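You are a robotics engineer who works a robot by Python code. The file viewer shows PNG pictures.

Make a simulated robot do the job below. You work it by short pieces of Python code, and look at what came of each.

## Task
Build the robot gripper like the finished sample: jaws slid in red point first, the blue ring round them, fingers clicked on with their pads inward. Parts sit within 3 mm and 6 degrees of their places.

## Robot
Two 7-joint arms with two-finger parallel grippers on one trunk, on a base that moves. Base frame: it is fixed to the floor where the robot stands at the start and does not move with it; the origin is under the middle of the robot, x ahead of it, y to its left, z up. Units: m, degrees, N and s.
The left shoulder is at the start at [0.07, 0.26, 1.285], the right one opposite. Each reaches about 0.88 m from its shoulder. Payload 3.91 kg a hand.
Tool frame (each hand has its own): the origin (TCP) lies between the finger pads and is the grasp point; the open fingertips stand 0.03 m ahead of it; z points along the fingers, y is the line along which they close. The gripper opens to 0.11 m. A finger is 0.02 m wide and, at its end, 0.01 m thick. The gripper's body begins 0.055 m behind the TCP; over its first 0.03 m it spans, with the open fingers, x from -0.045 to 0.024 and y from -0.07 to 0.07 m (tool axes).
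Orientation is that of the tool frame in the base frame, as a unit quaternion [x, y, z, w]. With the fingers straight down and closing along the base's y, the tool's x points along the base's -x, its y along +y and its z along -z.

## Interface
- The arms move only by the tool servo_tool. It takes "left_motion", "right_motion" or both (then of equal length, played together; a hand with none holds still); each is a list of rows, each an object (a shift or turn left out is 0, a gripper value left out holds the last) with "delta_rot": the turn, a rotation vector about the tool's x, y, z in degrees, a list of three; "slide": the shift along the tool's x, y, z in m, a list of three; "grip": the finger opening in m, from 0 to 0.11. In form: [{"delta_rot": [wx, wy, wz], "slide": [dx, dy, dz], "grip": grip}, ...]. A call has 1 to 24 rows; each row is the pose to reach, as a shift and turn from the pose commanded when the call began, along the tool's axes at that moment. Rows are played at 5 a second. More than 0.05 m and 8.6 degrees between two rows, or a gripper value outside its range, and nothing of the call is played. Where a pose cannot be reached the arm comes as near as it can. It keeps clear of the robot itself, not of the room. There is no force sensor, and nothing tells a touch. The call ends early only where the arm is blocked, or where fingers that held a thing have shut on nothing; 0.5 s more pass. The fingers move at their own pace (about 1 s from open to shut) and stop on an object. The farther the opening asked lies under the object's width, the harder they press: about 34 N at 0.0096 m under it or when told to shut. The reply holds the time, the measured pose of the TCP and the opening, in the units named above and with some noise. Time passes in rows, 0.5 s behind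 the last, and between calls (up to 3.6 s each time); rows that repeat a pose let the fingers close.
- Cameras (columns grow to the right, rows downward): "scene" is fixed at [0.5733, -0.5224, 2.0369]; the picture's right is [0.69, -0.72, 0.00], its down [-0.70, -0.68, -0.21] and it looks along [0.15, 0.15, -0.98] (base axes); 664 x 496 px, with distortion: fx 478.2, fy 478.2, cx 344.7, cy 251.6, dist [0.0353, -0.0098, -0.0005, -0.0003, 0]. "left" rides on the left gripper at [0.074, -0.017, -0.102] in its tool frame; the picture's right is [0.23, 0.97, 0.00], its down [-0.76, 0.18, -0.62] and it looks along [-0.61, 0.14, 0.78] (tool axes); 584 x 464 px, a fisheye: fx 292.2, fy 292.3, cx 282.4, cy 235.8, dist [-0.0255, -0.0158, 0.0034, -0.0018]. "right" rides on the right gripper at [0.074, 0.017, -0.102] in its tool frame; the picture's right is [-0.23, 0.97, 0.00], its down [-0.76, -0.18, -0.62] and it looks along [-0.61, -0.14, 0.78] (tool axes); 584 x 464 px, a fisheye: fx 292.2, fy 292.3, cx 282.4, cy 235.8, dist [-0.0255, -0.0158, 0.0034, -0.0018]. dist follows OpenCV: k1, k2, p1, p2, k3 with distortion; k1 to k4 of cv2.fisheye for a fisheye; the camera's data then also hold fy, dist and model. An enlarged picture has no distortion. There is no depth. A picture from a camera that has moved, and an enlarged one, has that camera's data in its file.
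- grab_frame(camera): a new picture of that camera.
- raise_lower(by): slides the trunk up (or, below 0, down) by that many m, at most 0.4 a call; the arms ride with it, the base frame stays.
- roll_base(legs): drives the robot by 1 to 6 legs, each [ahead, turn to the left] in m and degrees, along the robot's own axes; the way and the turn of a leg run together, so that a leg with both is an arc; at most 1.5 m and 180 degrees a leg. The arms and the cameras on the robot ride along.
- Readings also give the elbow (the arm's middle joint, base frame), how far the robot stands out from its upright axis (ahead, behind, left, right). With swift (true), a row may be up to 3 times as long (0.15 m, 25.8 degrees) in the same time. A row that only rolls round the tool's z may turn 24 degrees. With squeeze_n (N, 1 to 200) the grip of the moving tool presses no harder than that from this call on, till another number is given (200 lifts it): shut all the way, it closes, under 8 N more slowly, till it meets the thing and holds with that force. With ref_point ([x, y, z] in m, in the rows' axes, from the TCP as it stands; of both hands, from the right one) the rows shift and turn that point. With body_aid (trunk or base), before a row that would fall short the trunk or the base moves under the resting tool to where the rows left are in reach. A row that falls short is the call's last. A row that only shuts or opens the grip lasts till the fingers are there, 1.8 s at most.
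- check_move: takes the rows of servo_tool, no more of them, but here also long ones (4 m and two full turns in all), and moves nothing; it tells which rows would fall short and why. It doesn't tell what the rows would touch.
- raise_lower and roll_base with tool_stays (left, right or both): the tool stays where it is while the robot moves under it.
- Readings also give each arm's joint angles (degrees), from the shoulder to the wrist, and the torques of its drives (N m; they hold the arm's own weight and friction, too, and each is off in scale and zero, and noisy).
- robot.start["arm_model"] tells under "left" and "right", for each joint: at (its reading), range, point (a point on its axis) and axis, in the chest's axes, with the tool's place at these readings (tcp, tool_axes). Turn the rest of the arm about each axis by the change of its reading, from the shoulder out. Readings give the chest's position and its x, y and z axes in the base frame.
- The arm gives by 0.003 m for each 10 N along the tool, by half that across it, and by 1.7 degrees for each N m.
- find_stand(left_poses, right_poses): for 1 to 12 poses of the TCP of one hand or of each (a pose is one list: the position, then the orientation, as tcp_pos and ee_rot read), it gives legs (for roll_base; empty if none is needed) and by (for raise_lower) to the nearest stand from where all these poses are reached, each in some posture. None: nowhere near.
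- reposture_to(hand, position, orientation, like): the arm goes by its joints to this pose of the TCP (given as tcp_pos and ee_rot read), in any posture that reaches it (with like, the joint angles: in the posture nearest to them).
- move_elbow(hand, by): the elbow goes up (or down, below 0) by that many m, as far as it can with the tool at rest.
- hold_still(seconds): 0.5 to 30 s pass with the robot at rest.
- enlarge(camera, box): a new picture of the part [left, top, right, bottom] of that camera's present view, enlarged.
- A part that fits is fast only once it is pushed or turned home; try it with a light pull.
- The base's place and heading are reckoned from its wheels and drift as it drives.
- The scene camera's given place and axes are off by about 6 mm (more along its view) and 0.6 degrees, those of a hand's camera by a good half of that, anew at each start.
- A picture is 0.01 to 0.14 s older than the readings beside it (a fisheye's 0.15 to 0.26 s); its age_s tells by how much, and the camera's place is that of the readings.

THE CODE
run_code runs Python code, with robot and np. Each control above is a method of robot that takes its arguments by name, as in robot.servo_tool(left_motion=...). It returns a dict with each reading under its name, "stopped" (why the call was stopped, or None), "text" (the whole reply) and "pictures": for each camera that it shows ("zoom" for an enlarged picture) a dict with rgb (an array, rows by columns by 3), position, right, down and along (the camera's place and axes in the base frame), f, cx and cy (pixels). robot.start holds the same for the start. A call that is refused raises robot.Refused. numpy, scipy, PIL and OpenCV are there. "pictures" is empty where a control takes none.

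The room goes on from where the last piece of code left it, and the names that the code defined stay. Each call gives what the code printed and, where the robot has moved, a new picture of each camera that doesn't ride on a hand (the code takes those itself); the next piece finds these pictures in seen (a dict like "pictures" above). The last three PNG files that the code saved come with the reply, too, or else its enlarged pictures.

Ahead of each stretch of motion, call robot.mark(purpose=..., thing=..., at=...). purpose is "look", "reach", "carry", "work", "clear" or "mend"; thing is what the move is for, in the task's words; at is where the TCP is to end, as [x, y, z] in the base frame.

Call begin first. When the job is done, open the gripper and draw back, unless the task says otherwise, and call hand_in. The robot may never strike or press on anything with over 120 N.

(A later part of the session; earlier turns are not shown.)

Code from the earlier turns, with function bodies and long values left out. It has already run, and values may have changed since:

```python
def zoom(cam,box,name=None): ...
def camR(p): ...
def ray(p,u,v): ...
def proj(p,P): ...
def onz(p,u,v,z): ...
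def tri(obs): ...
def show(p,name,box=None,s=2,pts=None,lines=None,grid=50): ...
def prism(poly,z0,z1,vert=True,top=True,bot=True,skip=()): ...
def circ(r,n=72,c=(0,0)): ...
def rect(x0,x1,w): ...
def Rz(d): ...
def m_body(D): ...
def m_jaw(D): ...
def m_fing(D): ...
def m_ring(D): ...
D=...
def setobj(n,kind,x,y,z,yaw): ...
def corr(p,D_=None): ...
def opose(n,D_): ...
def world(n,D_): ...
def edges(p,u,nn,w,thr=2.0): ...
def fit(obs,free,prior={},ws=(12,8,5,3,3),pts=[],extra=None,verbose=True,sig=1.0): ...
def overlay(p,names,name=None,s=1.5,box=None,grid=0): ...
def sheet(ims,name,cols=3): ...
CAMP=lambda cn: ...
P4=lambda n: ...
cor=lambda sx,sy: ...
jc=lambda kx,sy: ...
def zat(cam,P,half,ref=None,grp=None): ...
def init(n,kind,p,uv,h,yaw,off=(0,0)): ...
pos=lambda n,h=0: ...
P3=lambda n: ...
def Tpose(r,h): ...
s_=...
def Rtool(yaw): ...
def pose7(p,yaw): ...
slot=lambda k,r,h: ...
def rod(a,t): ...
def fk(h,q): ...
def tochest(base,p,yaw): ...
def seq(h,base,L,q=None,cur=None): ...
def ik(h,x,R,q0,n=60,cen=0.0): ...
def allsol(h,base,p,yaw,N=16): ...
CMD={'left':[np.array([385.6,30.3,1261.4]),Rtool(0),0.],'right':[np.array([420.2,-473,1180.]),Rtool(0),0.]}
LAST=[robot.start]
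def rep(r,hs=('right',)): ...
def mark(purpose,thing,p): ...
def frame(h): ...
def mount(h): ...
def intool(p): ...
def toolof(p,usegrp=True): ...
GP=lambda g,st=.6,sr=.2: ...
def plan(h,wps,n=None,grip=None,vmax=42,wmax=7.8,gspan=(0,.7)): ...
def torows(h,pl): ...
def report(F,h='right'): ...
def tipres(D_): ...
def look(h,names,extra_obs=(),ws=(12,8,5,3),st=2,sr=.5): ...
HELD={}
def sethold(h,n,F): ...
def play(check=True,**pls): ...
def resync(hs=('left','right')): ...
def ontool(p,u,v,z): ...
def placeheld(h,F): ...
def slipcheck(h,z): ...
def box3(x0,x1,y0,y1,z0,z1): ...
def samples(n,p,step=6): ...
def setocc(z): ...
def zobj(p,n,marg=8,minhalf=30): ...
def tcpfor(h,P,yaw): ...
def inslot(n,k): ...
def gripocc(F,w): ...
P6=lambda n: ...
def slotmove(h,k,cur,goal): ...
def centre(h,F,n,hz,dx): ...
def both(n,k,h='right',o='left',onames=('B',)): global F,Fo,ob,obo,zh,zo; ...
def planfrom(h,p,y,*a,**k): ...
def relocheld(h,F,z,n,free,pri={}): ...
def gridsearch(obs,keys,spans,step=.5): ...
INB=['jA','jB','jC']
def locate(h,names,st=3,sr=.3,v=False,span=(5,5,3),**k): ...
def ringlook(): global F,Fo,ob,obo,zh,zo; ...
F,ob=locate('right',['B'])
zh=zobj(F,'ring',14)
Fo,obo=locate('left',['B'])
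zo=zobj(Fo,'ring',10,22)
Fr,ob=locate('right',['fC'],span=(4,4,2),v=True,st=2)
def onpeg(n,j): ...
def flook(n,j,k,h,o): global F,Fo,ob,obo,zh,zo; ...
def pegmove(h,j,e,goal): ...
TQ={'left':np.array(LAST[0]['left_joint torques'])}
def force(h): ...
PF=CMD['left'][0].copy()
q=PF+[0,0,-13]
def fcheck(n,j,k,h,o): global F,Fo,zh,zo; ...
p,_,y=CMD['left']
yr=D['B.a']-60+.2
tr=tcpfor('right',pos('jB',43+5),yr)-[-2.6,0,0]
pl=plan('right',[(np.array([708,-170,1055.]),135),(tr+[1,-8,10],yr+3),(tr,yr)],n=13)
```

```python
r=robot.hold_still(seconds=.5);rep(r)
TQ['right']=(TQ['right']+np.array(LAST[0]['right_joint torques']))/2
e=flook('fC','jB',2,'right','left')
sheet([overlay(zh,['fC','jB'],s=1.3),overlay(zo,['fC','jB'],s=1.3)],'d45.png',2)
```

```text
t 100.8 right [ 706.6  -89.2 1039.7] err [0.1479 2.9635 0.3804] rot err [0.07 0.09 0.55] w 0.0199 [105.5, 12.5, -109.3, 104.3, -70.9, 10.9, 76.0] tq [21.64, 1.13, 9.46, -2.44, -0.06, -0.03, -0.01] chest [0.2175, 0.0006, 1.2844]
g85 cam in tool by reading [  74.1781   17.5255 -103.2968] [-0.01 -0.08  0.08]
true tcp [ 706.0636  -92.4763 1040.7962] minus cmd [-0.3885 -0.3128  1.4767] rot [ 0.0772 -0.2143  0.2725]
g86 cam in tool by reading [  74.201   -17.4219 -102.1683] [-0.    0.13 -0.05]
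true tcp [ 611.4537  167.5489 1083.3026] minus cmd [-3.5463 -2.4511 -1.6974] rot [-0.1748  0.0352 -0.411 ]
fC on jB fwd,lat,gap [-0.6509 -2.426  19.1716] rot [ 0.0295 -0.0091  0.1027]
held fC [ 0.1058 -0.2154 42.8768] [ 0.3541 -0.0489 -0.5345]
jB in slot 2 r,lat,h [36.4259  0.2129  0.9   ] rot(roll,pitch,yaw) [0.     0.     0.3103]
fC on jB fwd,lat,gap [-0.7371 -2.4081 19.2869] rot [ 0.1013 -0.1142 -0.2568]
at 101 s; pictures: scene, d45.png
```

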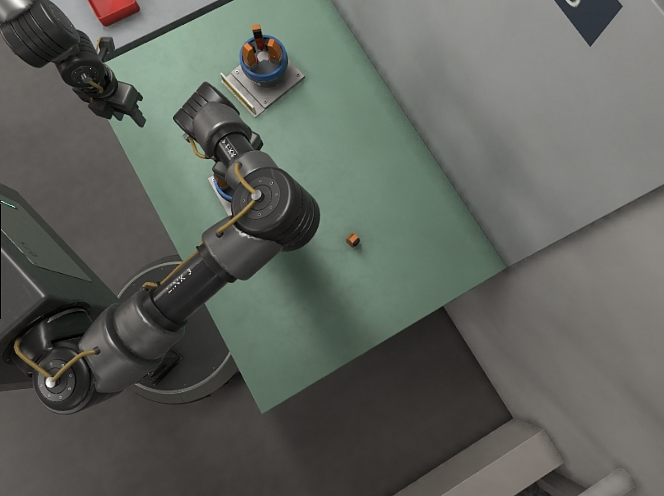

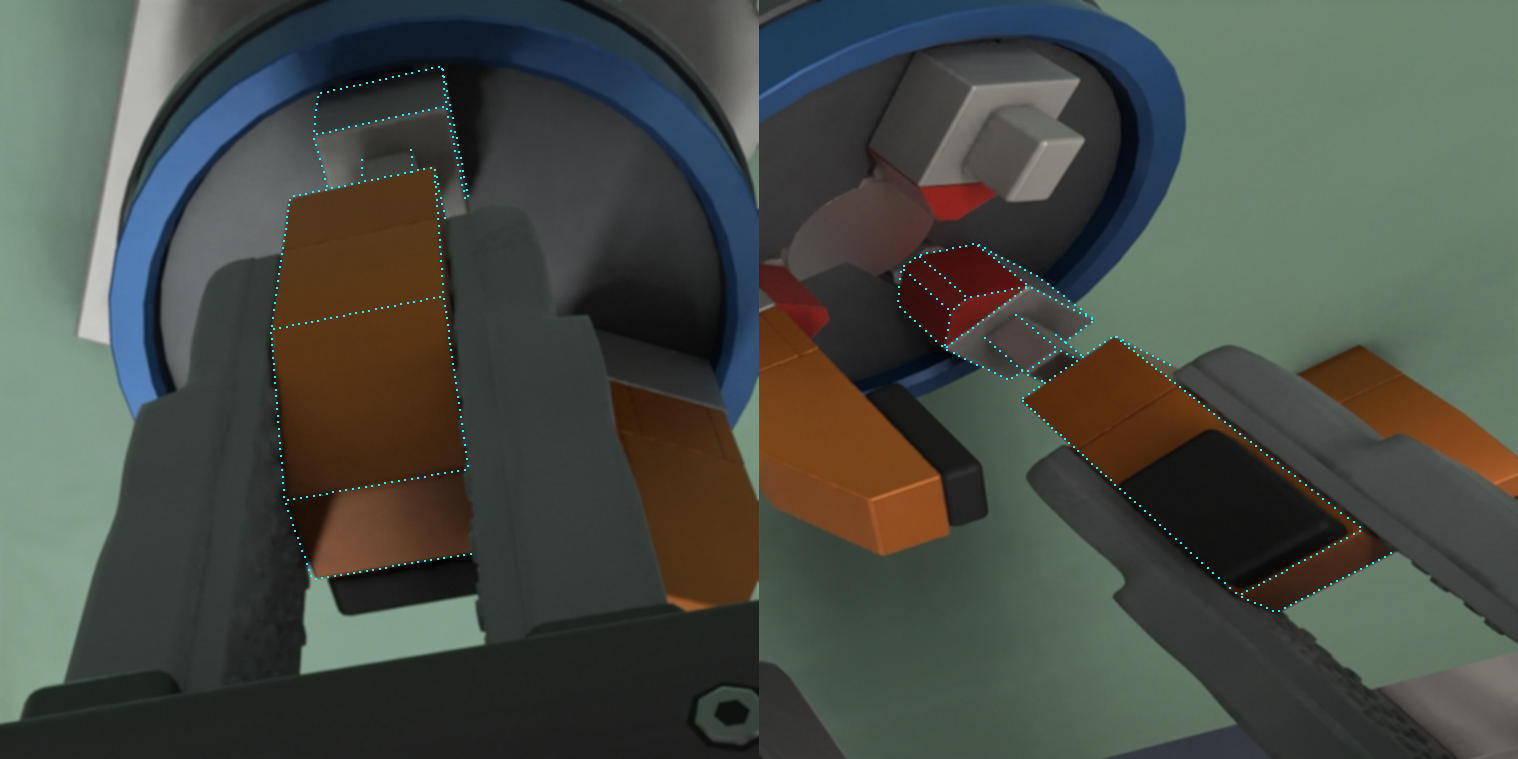

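```python
y=CMD['right'][2]
mark('work','finger',tcpfor('right',pos('jB',30),y))
r=play(right=[(pegmove('right','jB',e,g_),y,None) for g_ in ([-.4,-1.3,18],[-.2,-.7,16.3],[-.2,-.7,15.3],[-.2,-.7,15.3])])
e=flook('fC','jB',2,'right','left');force('right')
sheet([overlay(zh,['fC','jB'],s=1.3),overlay(zo,['fC','jB'],s=1.3)],'d46.png',2)
```

```text
t 101.9 right [ 703.5  -89.4 1036.3] err [-1.1634  2.6816  0.9673] rot err [0.07 0.09 0.55] w 0.0199 [105.0, 12.5, -109.3, 105.0, -70.8, 10.1, 76.8] tq [20.69, 0.37, 9.39, -2.23, 0.02, -0.14, -0.01] chest [0.2174, 0.0006, 1.2844]
g87 cam in tool by reading [  73.8048   17.0051 -100.9969] [ 0.07 -0.2   0.19]
true tcp [ 702.0572  -91.6567 1036.3545] minus cmd [-2.6062  0.4249  1.0219] rot [ 0.0641 -0.1919  0.3558]
g88 cam in tool by reading [  74.1562  -17.3325 -102.1681] [-0.    0.14 -0.06]
true tcp [ 611.279   167.4318 1083.3177] minus cmd [-3.721  -2.5682 -1.6823] rot [-0.1636  0.0388 -0.3394]
fC on jB fwd,lat,gap [ 1.1299  1.3308 14.8155] rot [ 0.1523 -0.0621 -0.2889]
held fC [ 0.3076 -0.0985 42.5077] [ 0.3301 -0.0861 -0.6127]
jB in slot 2 r,lat,h [36.451  0.143  0.9  ] rot(roll,pitch,yaw) [0.     0.     0.2123]
fC on jB fwd,lat,gap [ 0.9888  1.3484 14.8828] rot [ 0.1523 -0.1185 -0.253 ]
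force on tool ~ [-0.1 -0.2  1. ]
at 102 s; pictures: scene, d46.png
```

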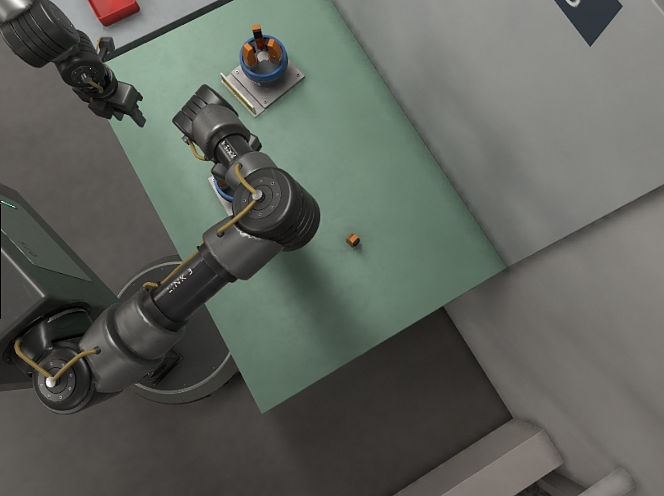

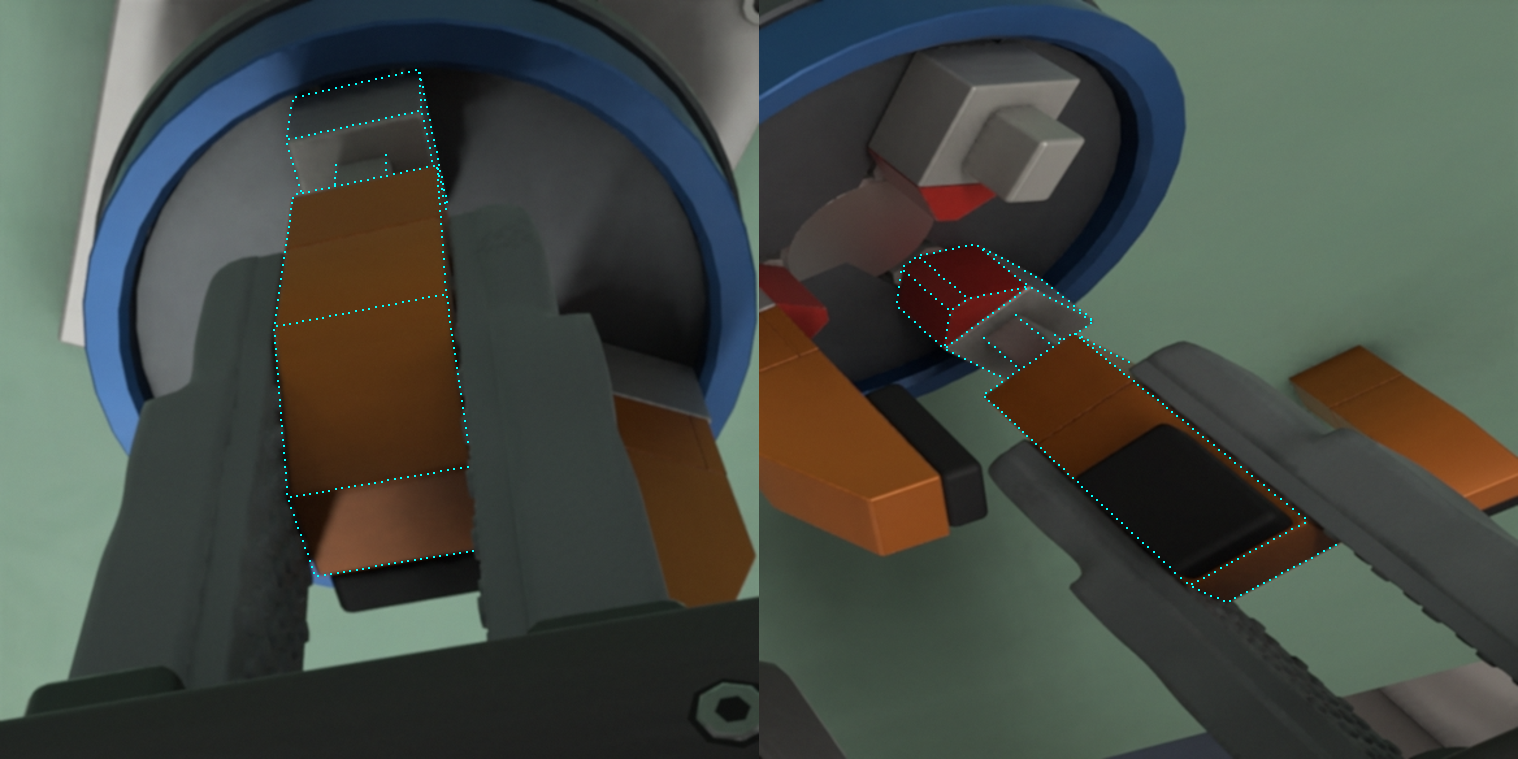

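```python
r=play(right=[(pegmove('right','jB',e,[.4,.5,g_]),y,None) for g_ in (14.3,13,11.5,10,9,9)])
e=flook('fC','jB',2,'right','left');force('right')
sheet([overlay(zh,['fC','jB'],s=1.3),overlay(zo,['fC','jB'],s=1.3)],'d47.png',2)
```

```text
t 103.2 right [ 703.8  -90.7 1028.9] err [-1.8337  1.7352 -0.5499] rot err [0.07 0.09 0.55] w 0.0199 [104.2, 12.5, -109.7, 104.8, -70.5, 9.4, 76.4] tq [20.77, 0.13, 9.74, -2.0, 0.0, 0.03, -0.07] chest [0.2175, 0.0005, 1.2844]
g89 cam in tool by reading [  74.3222   16.6283 -101.0981] [-0.02 -0.02  0.14]
true tcp [ 702.7287  -93.0104 1030.1105] minus cmd [-2.905  -0.5752  0.6606] rot [ 0.1014 -0.1644  0.2742]
g90 cam in tool by reading [  74.1561  -17.3323 -102.2681] [-0.01  0.13 -0.06]
true tcp [ 610.5605  166.9781 1083.1737] minus cmd [-4.4395 -3.0219 -1.8263] rot [-0.1355  0.0304 -0.1075]
fC on jB fwd,lat,gap [-0.4983  1.0878  8.9398] rot [ 0.1458 -0.1427 -0.3508]
held fC [ 0.4242 -0.1707 42.405 ] [ 0.2084 -0.1283 -0.7069]
jB in slot 2 r,lat,h [36.175  -0.4779  0.9   ] rot(roll,pitch,yaw) [ 0.      0.     -0.1027]
fC on jB fwd,lat,gap [-0.8865  0.2777  8.6901] rot [ 0.1725 -0.33   -0.0193]
force on tool ~ [ 0.8 -0.2 -0.2]
at 103 s; pictures: scene, d47.png
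```

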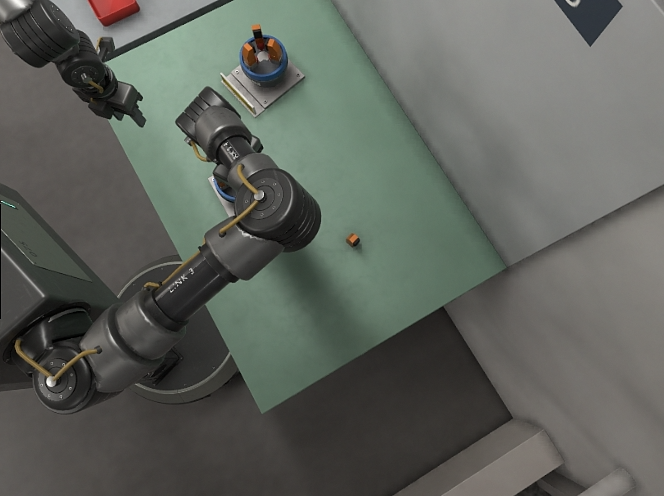

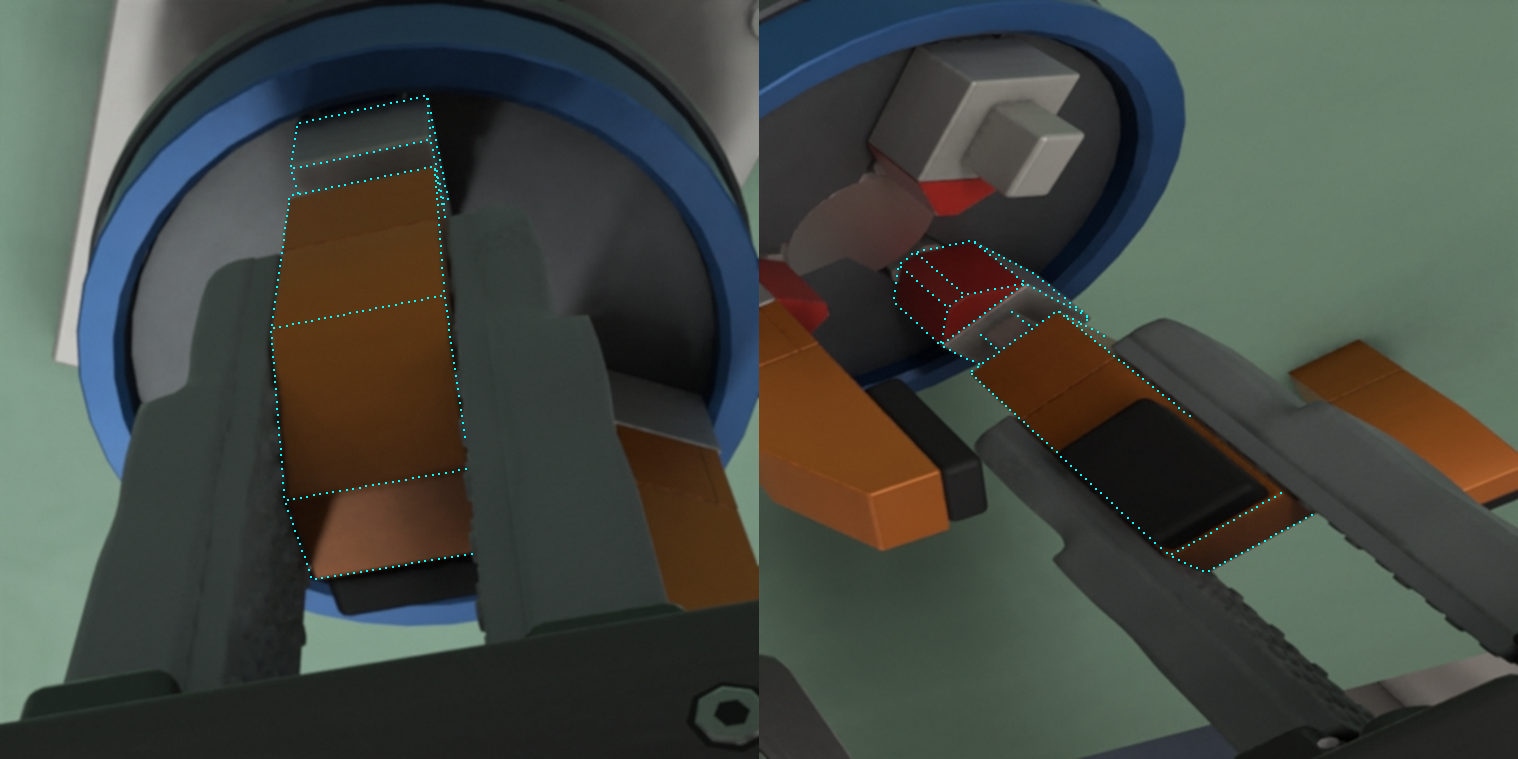

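```python
TQ['right']=np.array([20.9,.5,9.5,-2.25,0,-.07,-.04])
PN=pegmove('right','jB',e,[-.5,-.2,.3]);p=CMD['right'][0];q=PN+[0,0,-7.7]
r=play(squeeze_n=30,right=[(p+(q-p)*[min(1,3*s),min(1,3*s),s],y,0.) for s in (.1,.28,.46,.62,.76,.89,1,1)]);force('right')
e=flook('fC','jB',2,'right','left')
sheet([show(zh,None,s=1.3,grid=0),show(zo,None,s=1.3,grid=0)],'d48.png',2)
```

```text
t 104.9 right [ 704.1  -90.1 1021.8] err [-1.9001  1.842   8.4402] rot err [-0.07 -0.09  0.23] w 0.0199 [103.9, 12.0, -111.2, 104.2, -69.2, 8.8, 76.6] tq [12.96, -0.91, 5.43, -0.63, 0.61, 0.0, 0.04] chest [0.2148, 0.0013, 1.2846]
force on tool ~ [ 0.6 -2.2 19.3]
g91 cam in tool by reading [  74.7412   18.6563 -101.8044] [-0.13 -0.14  0.06]
true tcp [ 702.7206  -92.2295 1021.6937] minus cmd [-3.2795 -0.2875  8.3339] rot [-0.021  -0.4504  0.0771]
g92 cam in tool by reading [  74.6671  -18.0223 -102.9029] [ 0.1   0.07 -0.2 ]
true tcp [ 609.1974  167.3445 1083.8562] minus cmd [-5.8026 -2.6555 -1.1438] rot [-0.1426 -0.0797 -0.2418]
fC on jB fwd,lat,gap [-0.278   0.0228  0.6291] rot [-0.2227  0.0034 -0.3269]
held fC [ 0.7461 -0.0812 42.4775] [ 0.2727  0.3734 -0.8044]
jB in slot 2 r,lat,h [35.7826 -0.4633  0.9   ] rot(roll,pitch,yaw) [0.     0.     0.0797]
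fC on jB fwd,lat,gap [-0.9545  0.0673  0.2343] rot [-0.0561  0.408  -0.5654]
at 105 s; pictures: scene, d48.png
```

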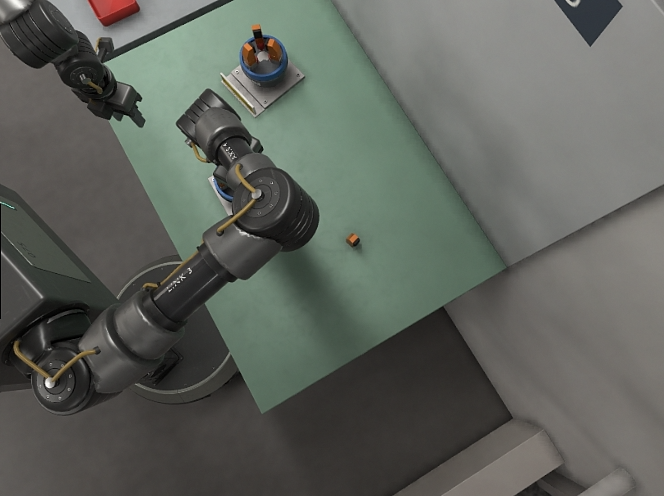

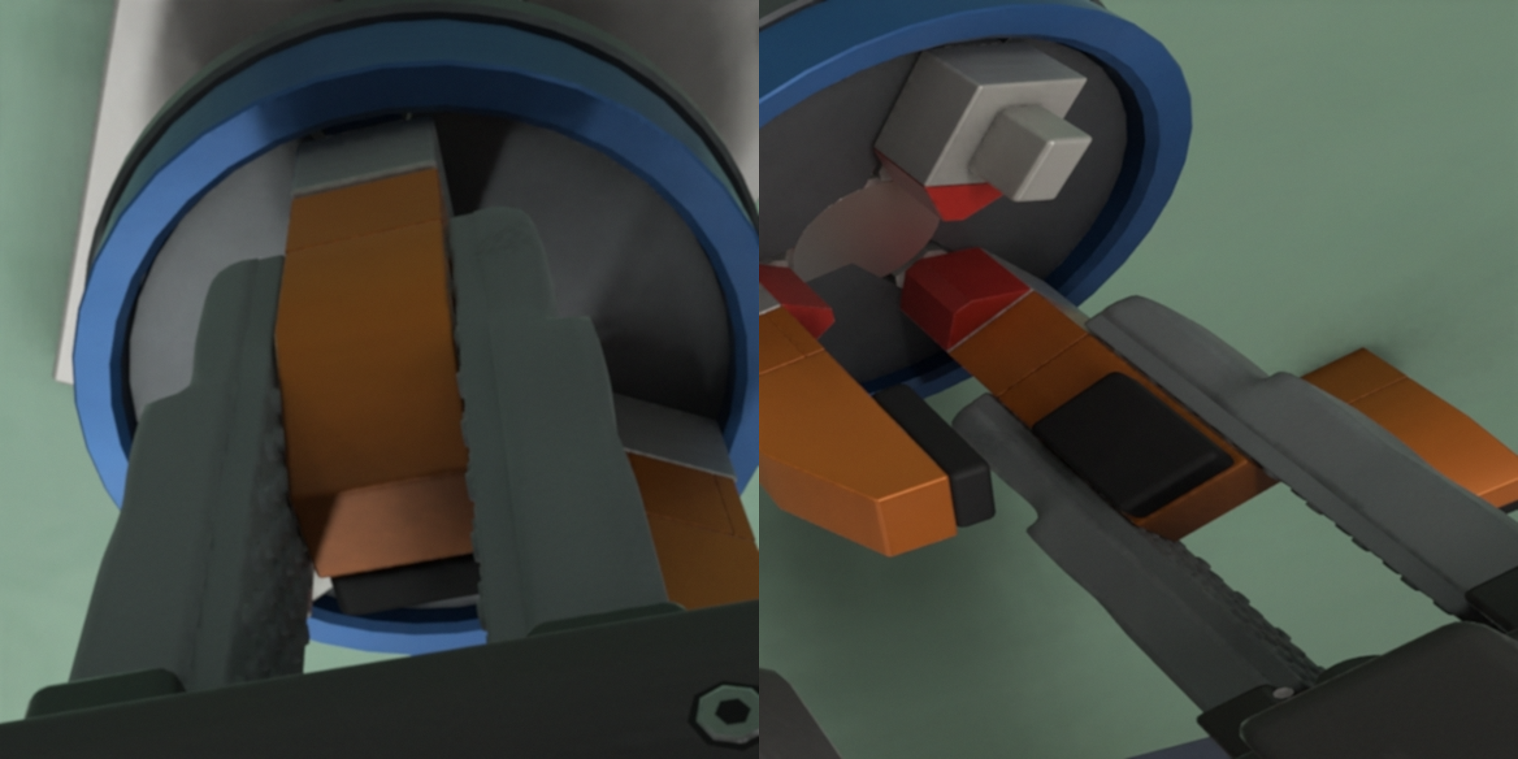

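```python
r=play(right=[(PN+[0,0,dz],y,None) for dz in (-3.8,-.4)]);force('right')
r=play(squeeze_n=1.5,right=[(PN+[0,0,dz],y,0.) for dz in (-.2,.1,1,3,5,7,7)]);force('right')
fcheck('fC','jB',2,'right','left')
sheet([show(zh,None,s=1.3,grid=0),show(zo,None,s=1.3,grid=0)],'d49.png',2)
```

```text
t 105.5 right [ 704.3  -90.1 1021.9] err [-1.7001  1.842   1.2402] rot err [-0.02  0.16  0.23] w 0.0199 [104.0, 12.1, -111.0, 104.4, -69.3, 9.0, 76.6] tq [20.56, 0.09, 8.89, -2.01, -0.01, -0.15, -0.02] chest [0.216, 0.0011, 1.2847]
force on tool ~ [-0.3  0.   1.9]
t 107.3 right [ 703.4  -88.3 1029. ] err [-2.6001  3.642   0.9402] rot err [-0.09  0.07  0.23] w 0.0199 [104.7, 12.0, -110.5, 104.6, -69.8, 9.6, 76.9] tq [22.56, 0.19, 10.04, -2.68, 0.07, -0.08, -0.02] chest [0.2171, 0.0011, 1.2852]
force on tool ~ [-0.2 -0.2 -2.9]
g93 cam in tool by reading [  75.5996   17.5251 -101.7803] [ 0.03 -0.14  0.03]
true tcp [ 703.1797  -91.8025 1028.2601] minus cmd [-2.8204  0.1394  0.2003] rot [-0.1178 -0.1953 -0.0491]
g94 cam in tool by reading [  72.9038  -17.957  -103.3687] [ 0.07  0.16 -0.1 ]
true tcp [ 611.4629  167.2305 1083.264 ] minus cmd [-3.5371 -2.7695 -1.736 ] rot [-0.1446  0.0156 -0.3191]
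fC on jB fwd,lat,gap [-0.3481 -0.5007  0.4905] rot [-0.0561  0.408  -0.5654]
held fC [ 0.3581 -0.3416 49.1088] [ 0.1041  0.2454 -0.6362]
at 107 s; pictures: scene, d49.png
```

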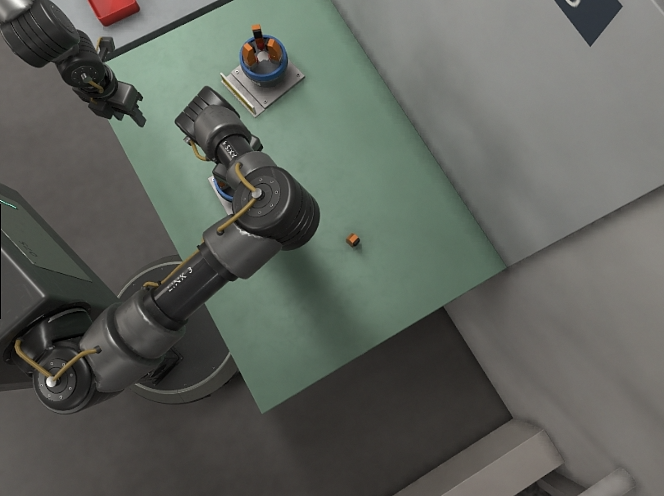

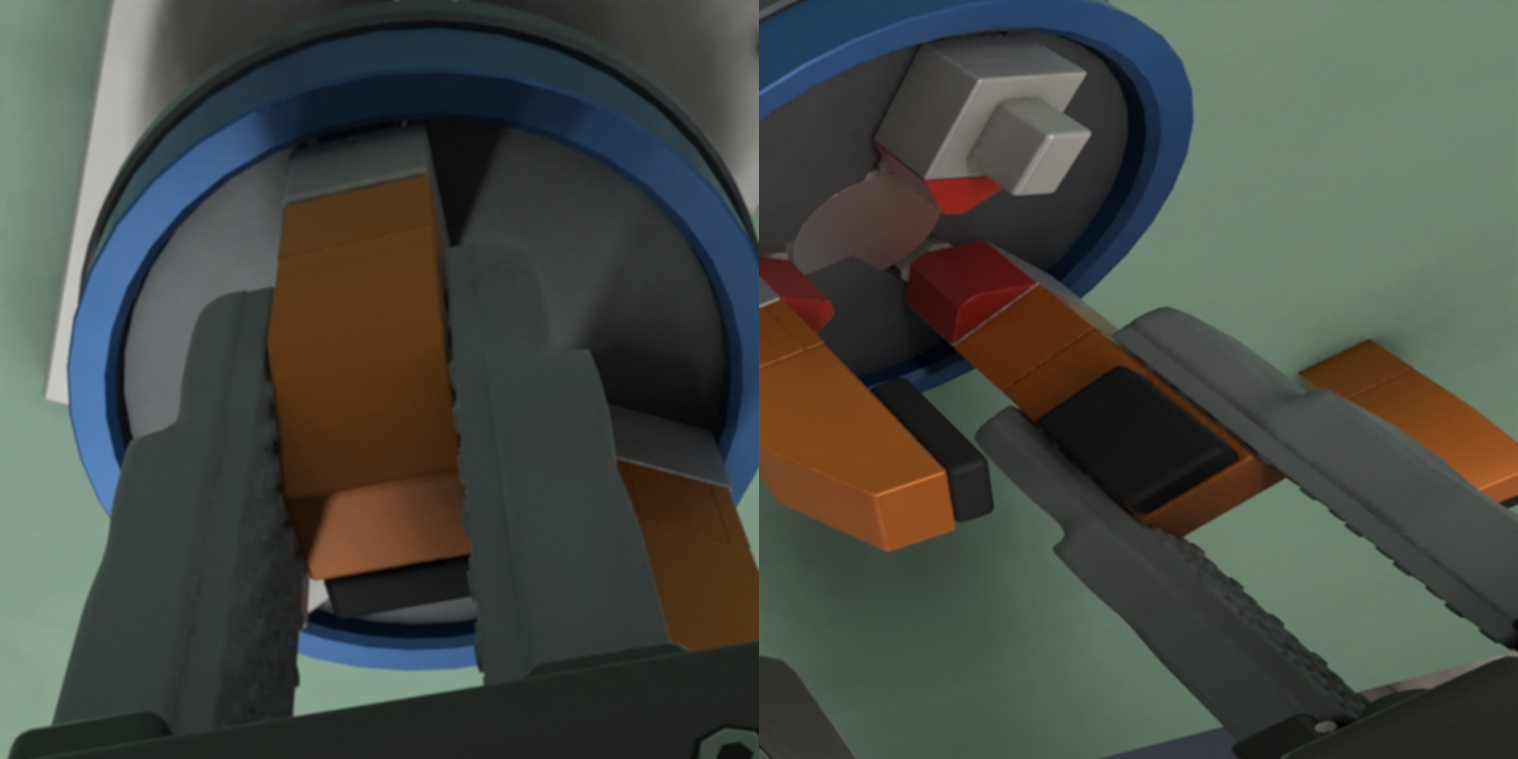

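```python
p,_,y=CMD['right']
mark('clear','finger',p+[0,0,46])
r=play(check=False,squeeze_n=22,right=[(p+[0,0,dz],y,.042) for dz in (0,0,4,18,35,46)]);del HELD['right'];INB.append('fC')
yr=D['fB.a']+180-.1;tr=pos('fB',42+.5)-[-2,0,0]
mark('reach','finger',tr)
pl=plan('right',[(np.array([745,-220,1060.]),98),(tr+[-1,5,62],yr),(tr,yr)],n=13)
r=play(right=pl+pl[-1:])
Fr,ob=locate('right',['fB'],span=(6,6,2),v=True)
Rt,tt=toolof(Fr);print('in tool',Rt.T@(pos('fB')-tt))
sheet([show(Fr,None,s=1.1,grid=0),overlay(ob[0][1],['fB'],s=1.1)],'d50.png',2)
```

```text
t 109.2 right [ 705.1  -90.1 1075.7] err [-0.9001  1.842   1.6402] rot err [0.   0.   0.23] w 0.042 [111.8, 12.1, -111.5, 105.7, -68.4, 16.1, 77.8] tq [19.8, 1.65, 9.54, -3.19, -0.11, -0.11, -0.02] chest [0.2169, 0.0017, 1.2855]
t 112.4 right [ 786.4 -346.4  920.9] err [ 0.1168 -0.6035  0.1147] rot err [0.16 0.16 0.26] w 0.042 [95.7, 35.9, -124.0, 83.0, -60.0, 8.5, 47.4] tq [22.16, -0.26, 8.81, -1.69, -0.05, -0.14, 0.0] chest [0.217, 0.0015, 1.2852]
g95 cam in tool by reading [  74.3658   17.9455 -102.5623] [-0.1 -0.1  0.3]
g95.tx=1.14(0.21), g95.ty=-3.44(0.42), g95.tz=-1.48(0.16), g95.rx=-0.12(0.13), g95.ry=0.08(0.07), g95.rz=0.24(0.13)
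[('fB', 'right', 244, 0.19)]
true tcp [ 786.4817 -350.2383  919.9364] minus cmd [ 0.1986 -4.4418 -0.8489] rot [0.1597 0.3243 0.2103]
in tool [-4.3517  1.9051 41.6751]
at 112 s; pictures: scene, d50.png
```

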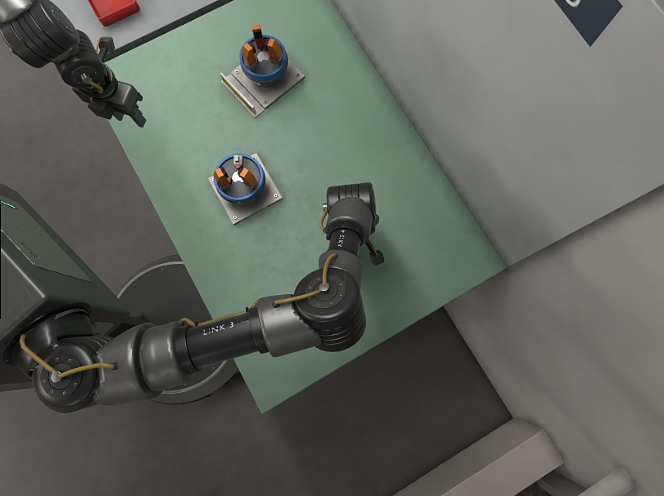

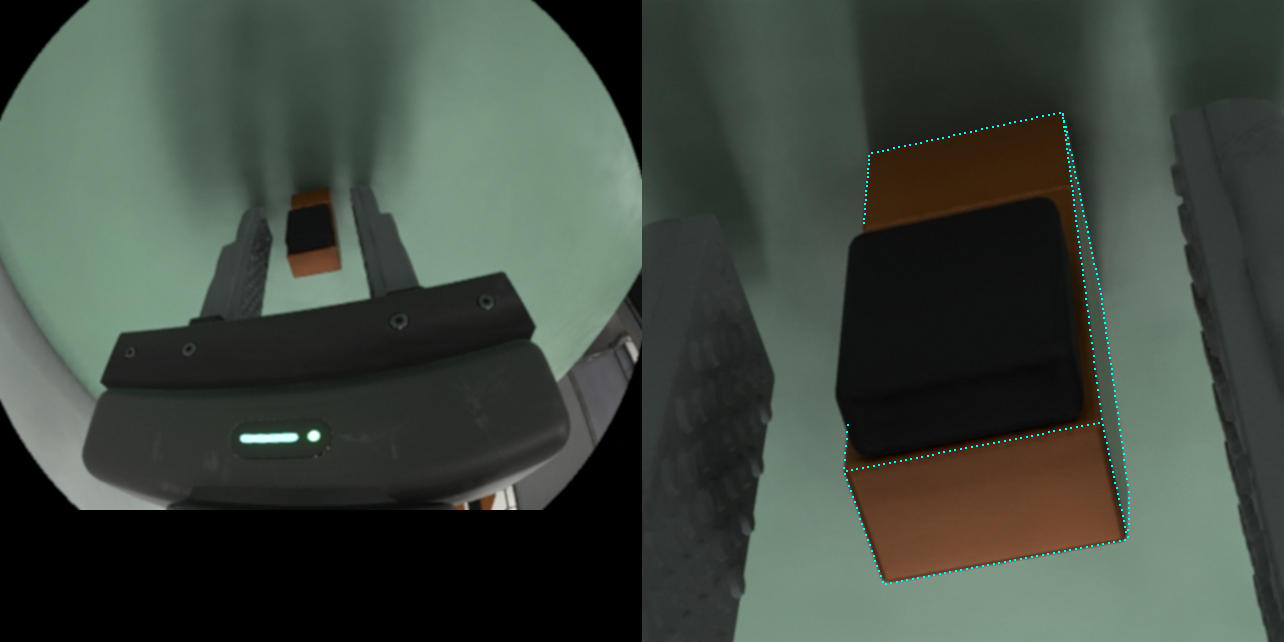

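```python
p,_,y=CMD['right'];pr=p+(centre('right',Fr,'fB',42,0)-p)*.75
r=play(check=False,squeeze_n=22,right=[(pr,y,.036),(pr,y,.028),(pr,y,0.)])
Fr,ob=locate('right',['fB'],span=(4,4,2),v=True,st=2);sethold('right','fB',Fr);im0=overlay(ob[0][1],['fB'],s=1.3)
assert abs(LAST[0]['right_width']-.0198)<.001
yr=D['B.a']-120;tr=tcpfor('right',pos('jA',43+4.5),yr)-[-1.8,-.3,.3]
mark('carry','finger',tr)
p=CMD['right'][0]
pl=[(p+[0,0,2],y,None)]+plan('right',[(p+[0,4,30],y-1),(np.array([790,-200,1040.]),72),(np.array([765,-45,1056.]),50),(tr+[8,2,11],yr+.5),(tr,yr)],n=17)
r=play(right=pl+pl[-1:]*2)
TQ['right']=np.array(LAST[0]['right_joint torques'])
e=flook('fB','jA',1,'right','left')
sheet([overlay(zh,['fB','jA'],s=1.3),overlay(zo,['fB','jA'],s=1.3),overlay(ob[0][1],['B']+INB,s=1.3),im0],'d51.png',2)
```

```text
t 114.2 right [ 783.6 -339.2  921.7] err [-1.0342  3.2652  0.6531] rot err [0.16 0.16 0.26] w 0.0199 [95.6, 35.7, -123.7, 83.9, -60.1, 7.9, 48.3] tq [21.32, -0.49, 8.75, -1.6, -0.04, 0.0, -0.02] chest [0.2171, 0.0015, 1.2852]
g96 cam in tool by reading [  76.7839   16.8768 -101.5721] [-0.12  0.02  0.17]
g96.tx=-0.08(0.33), g96.ty=-1.52(0.40), g96.tz=-1.10(0.24), g96.rx=-0.60(0.11), g96.ry=-0.22(0.09), g96.rz=-0.06(0.21)
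[('fB', 'right', 204, 0.4)]
true tcp [ 784.2542 -344.3809  919.5974] minus cmd [-0.38   -1.9157 -1.4495] rot [-0.3033  0.0349  0.0747]
held fB [ 1.1974 -0.041  41.319 ] [0.0381 0.3029 0.0253]
t 118.3 right [ 717.9  -27.2 1037.5] err [-5.2331  3.7376  0.3178] rot err [0.   0.   0.51] w 0.0199 [105.5, 2.7, -110.4, 94.4, -69.2, 14.1, 136.8] tq [21.61, 1.97, 9.87, -2.08, -0.03, -0.11, 0.02] chest [0.2172, 0.0019, 1.2851]
g97 cam in tool by reading [  74.3791   17.4315 -101.6   ] [ 0.02 -0.06  0.2 ]
true tcp [ 718.1451  -28.8392 1037.9378] minus cmd [-4.988   2.0984  0.7556] rot [0.0446 0.2822 0.151 ]
g98 cam in tool by reading [  72.6807  -18.6285 -103.0699] [ 0.11  0.21 -0.17]
true tcp [ 611.4431  168.1459 1082.1665] minus cmd [-3.5569 -1.8541 -2.8335] rot [-0.3918  0.0101 -0.3581]
fB on jA fwd,lat,gap [ 0.7249 -4.1058 17.9595] rot [-0.1922  0.1328  0.3283]
held fB [ 0.4619 -0.0648 42.7567] [-0.1745 -0.0369  0.1388]
jA in slot 1 r,lat,h [36.0223 -0.3148  0.9   ] rot(roll,pitch,yaw) [0.    0.    0.226]
fB on jA fwd,lat,gap [-0.0407 -4.1827 16.4654] rot [-0.3232 -0.2071  0.0734]
at 118 s; pictures: scene, d51.png
```

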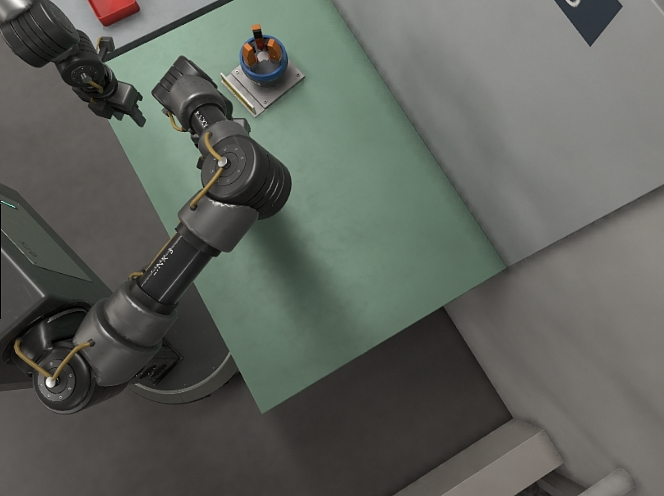

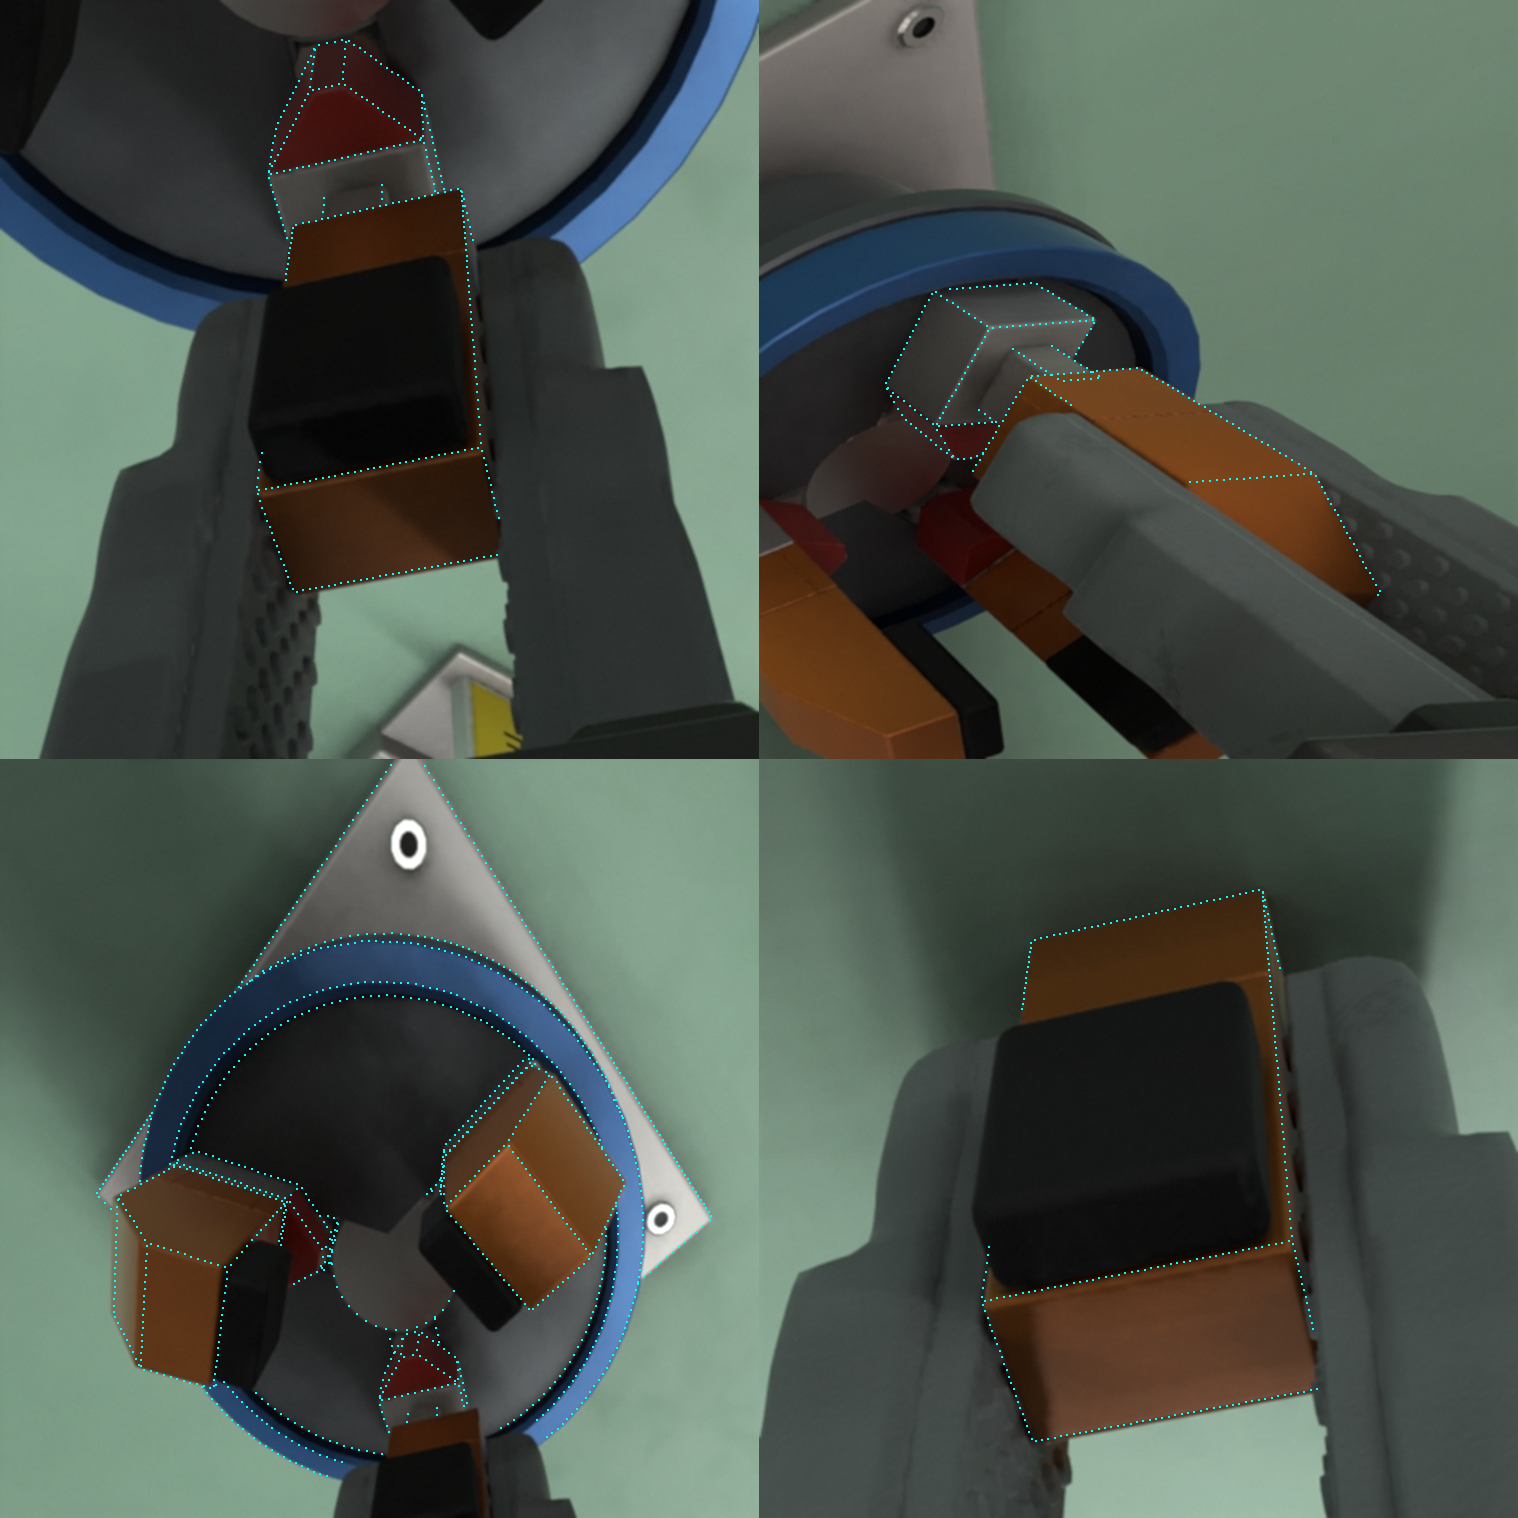

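```python
y=CMD['right'][2]
mark('work','finger',tcpfor('right',pos('jA',30),y))
r=play(right=[(pegmove('right','jA',e,g_),y,None) for g_ in ([0,-2.7,16.2],[0,-1.6,15.6],[0,-1.6,15.6])])
e=flook('fB','jA',1,'right','left');force('right')
sheet([overlay(zh,['fB','jA'],s=1.3),overlay(zo,['fB','jA'],s=1.3)],'d52.png',2)
```

```text
t 119.1 right [ 720.5  -28.4 1036.4] err [-4.4224  4.4006  0.0832] rot err [0.   0.   0.51] w 0.0199 [105.3, 2.9, -110.7, 93.9, -69.1, 14.1, 136.0] tq [21.98, 1.48, 9.05, -2.92, -0.1, -0.04, -0.08] chest [0.2173, 0.0016, 1.2851]
g99 cam in tool by reading [  75.2991   15.8056 -100.7   ] [ 0.13 -0.01  0.15]
true tcp [ 720.3357  -31.4167 1036.386 ] minus cmd [-4.5867  1.3839  0.0692] rot [0.0471 0.3485 0.1848]
g100 cam in tool by reading [  72.6807  -18.6285 -103.0699] [ 0.12  0.2  -0.17]
true tcp [ 611.3937  168.0522 1082.5846] minus cmd [-3.6063 -1.9478 -2.4154] rot [-0.2822  0.0137 -0.3624]
fB on jA fwd,lat,gap [ 0.2673 -0.8432 14.9683] rot [-0.453  -0.2514  0.0984]
held fB [ 0.4953 -0.0345 42.6504] [-0.2099 -0.0273  0.1994]
jA in slot 1 r,lat,h [36.0359 -0.3755  0.9   ] rot(roll,pitch,yaw) [ 0.     0.    -0.041]
fB on jA fwd,lat,gap [ 0.3206 -0.9104 15.1334] rot [-0.4252 -0.2348  0.431 ]
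force on tool ~ [-0.1  0.4  0.5]
at 119 s; pictures: scene, d52.png
```

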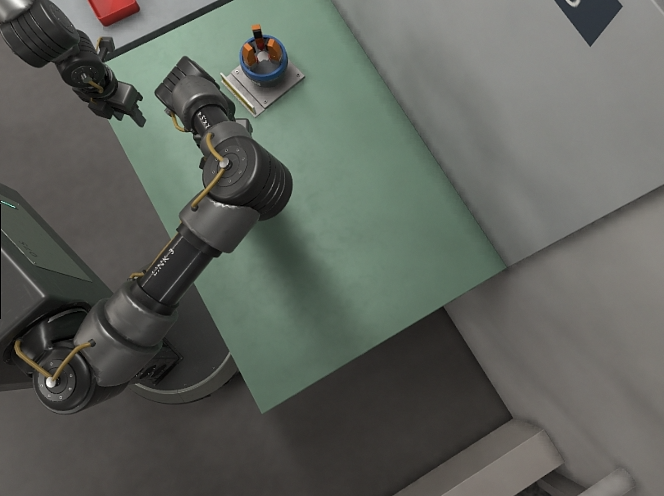

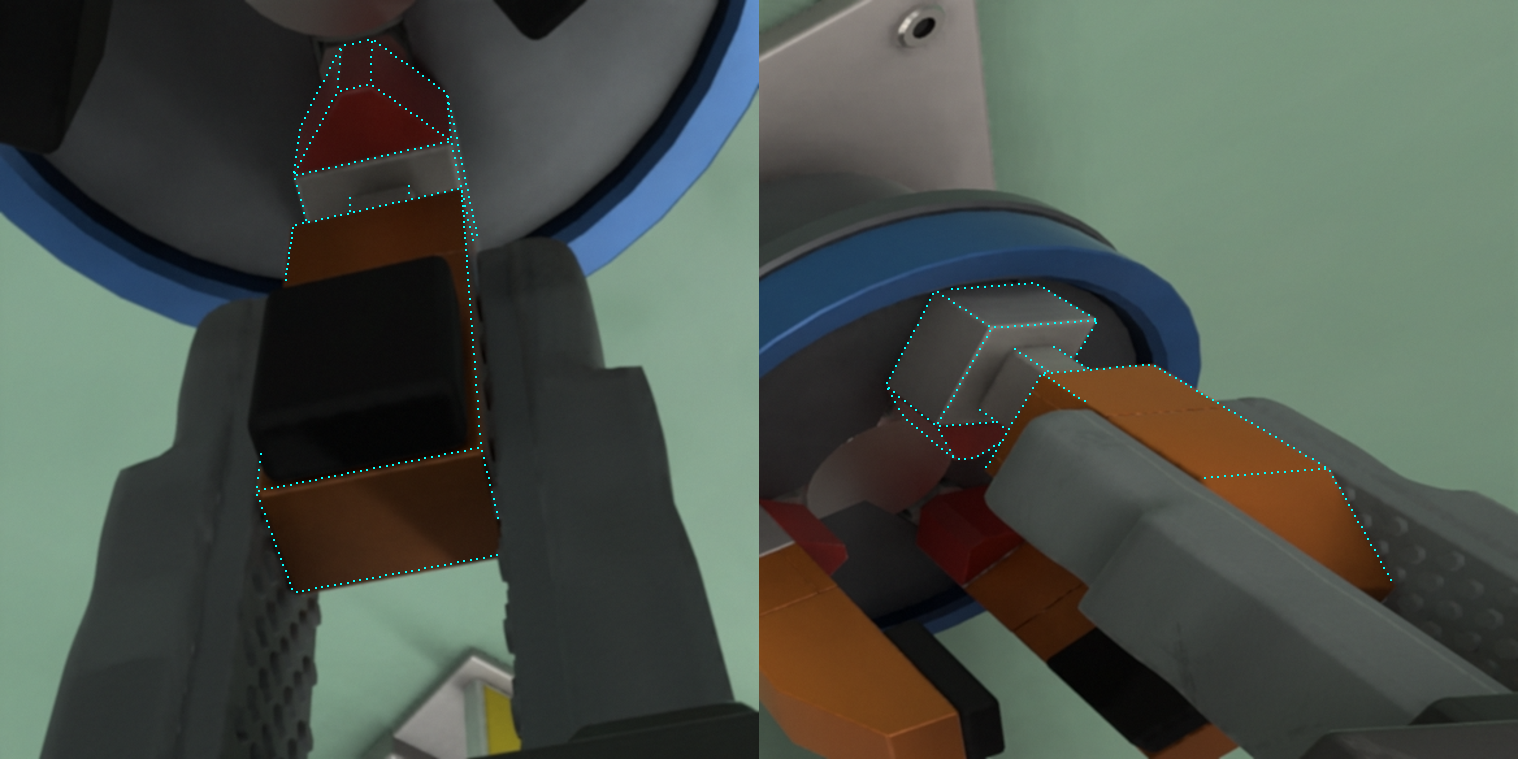

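```python
TQ['right']=(TQ['right']+np.array(LAST[0]['right_joint torques']))/2
r=play(right=[(pegmove('right','jA',e,[.1,-.6,g_]),y,None) for g_ in (14.4,13,11.5,10,9,9)])
e=flook('fB','jA',1,'right','left');f=force('right')
assert e[2]<11 and f[2]<6
s_=inslot('fB',1)
PN=slotmove('right',1,s_,[s_[0]+.6*(36.2-s_[0]),.4*s_[1],31.2]);p=CMD['right'][0];q=PN+[0,0,-8.5]
r=play(squeeze_n=30,right=[(p+(q-p)*[min(1,3*s),min(1,3*s),s],y,0.) for s in (.1,.28,.46,.62,.76,.89,1,1)]);force('right')
e=flook('fB','jA',1,'right','left')
sheet([show(zh,None,s=1.3,grid=0),show(zo,None,s=1.3,grid=0)],'d53.png',2)
```

```text
t 120.4 right [ 723.7  -29.5 1034.1] err [-1.5973  3.3674  3.9167] rot err [ 0.04 -0.11  0.51] w 0.0199 [105.0, 2.9, -110.9, 93.2, -69.1, 13.9, 135.4] tq [16.9, 0.71, 7.71, -1.54, 0.4, -0.03, 0.04] chest [0.2161, 0.0015, 1.2837]
g101 cam in tool by reading [  75.4633   17.7783 -102.0532] [ 0.06 -0.18  0.23]
true tcp [ 722.7698  -32.3118 1034.6654] minus cmd [-2.5275  0.5557  4.482 ] rot [-0.0585  0.2323  0.0723]
g102 cam in tool by reading [  74.8492  -18.4902 -103.1336] [-0.03  0.13 -0.13]
true tcp [ 610.9388  167.8365 1082.6305] minus cmd [-4.0612 -2.1635 -2.3695] rot [-0.3531 -0.0133 -0.4194]
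fB on jA fwd,lat,gap [-0.7984  1.5274 13.3539] rot [-0.3314 -0.234   0.3131]
held fB [ 0.4153 -0.0174 42.8884] [-0.2668 -0.0833  0.2081]
jA in slot 1 r,lat,h [36.1291 -0.4284  0.9   ] rot(roll,pitch,yaw) [ 0.      0.     -0.9637]
fB on jA fwd,lat,gap [-0.8233  1.4106 13.1388] rot [-0.324  -0.2977  1.2943]
force on tool ~ [ 0.3 -1.8 10.5]
Traceback (most recent call last):
  File "code78", line 5, in <module>
    assert e[2]<11 and f[2]<6
           ^^^^^^^^^^^^^^^^^^
AssertionError
at 120 s; pictures: scene, 504_zoom.png, 506_zoom.png, 507_zoom.png
```

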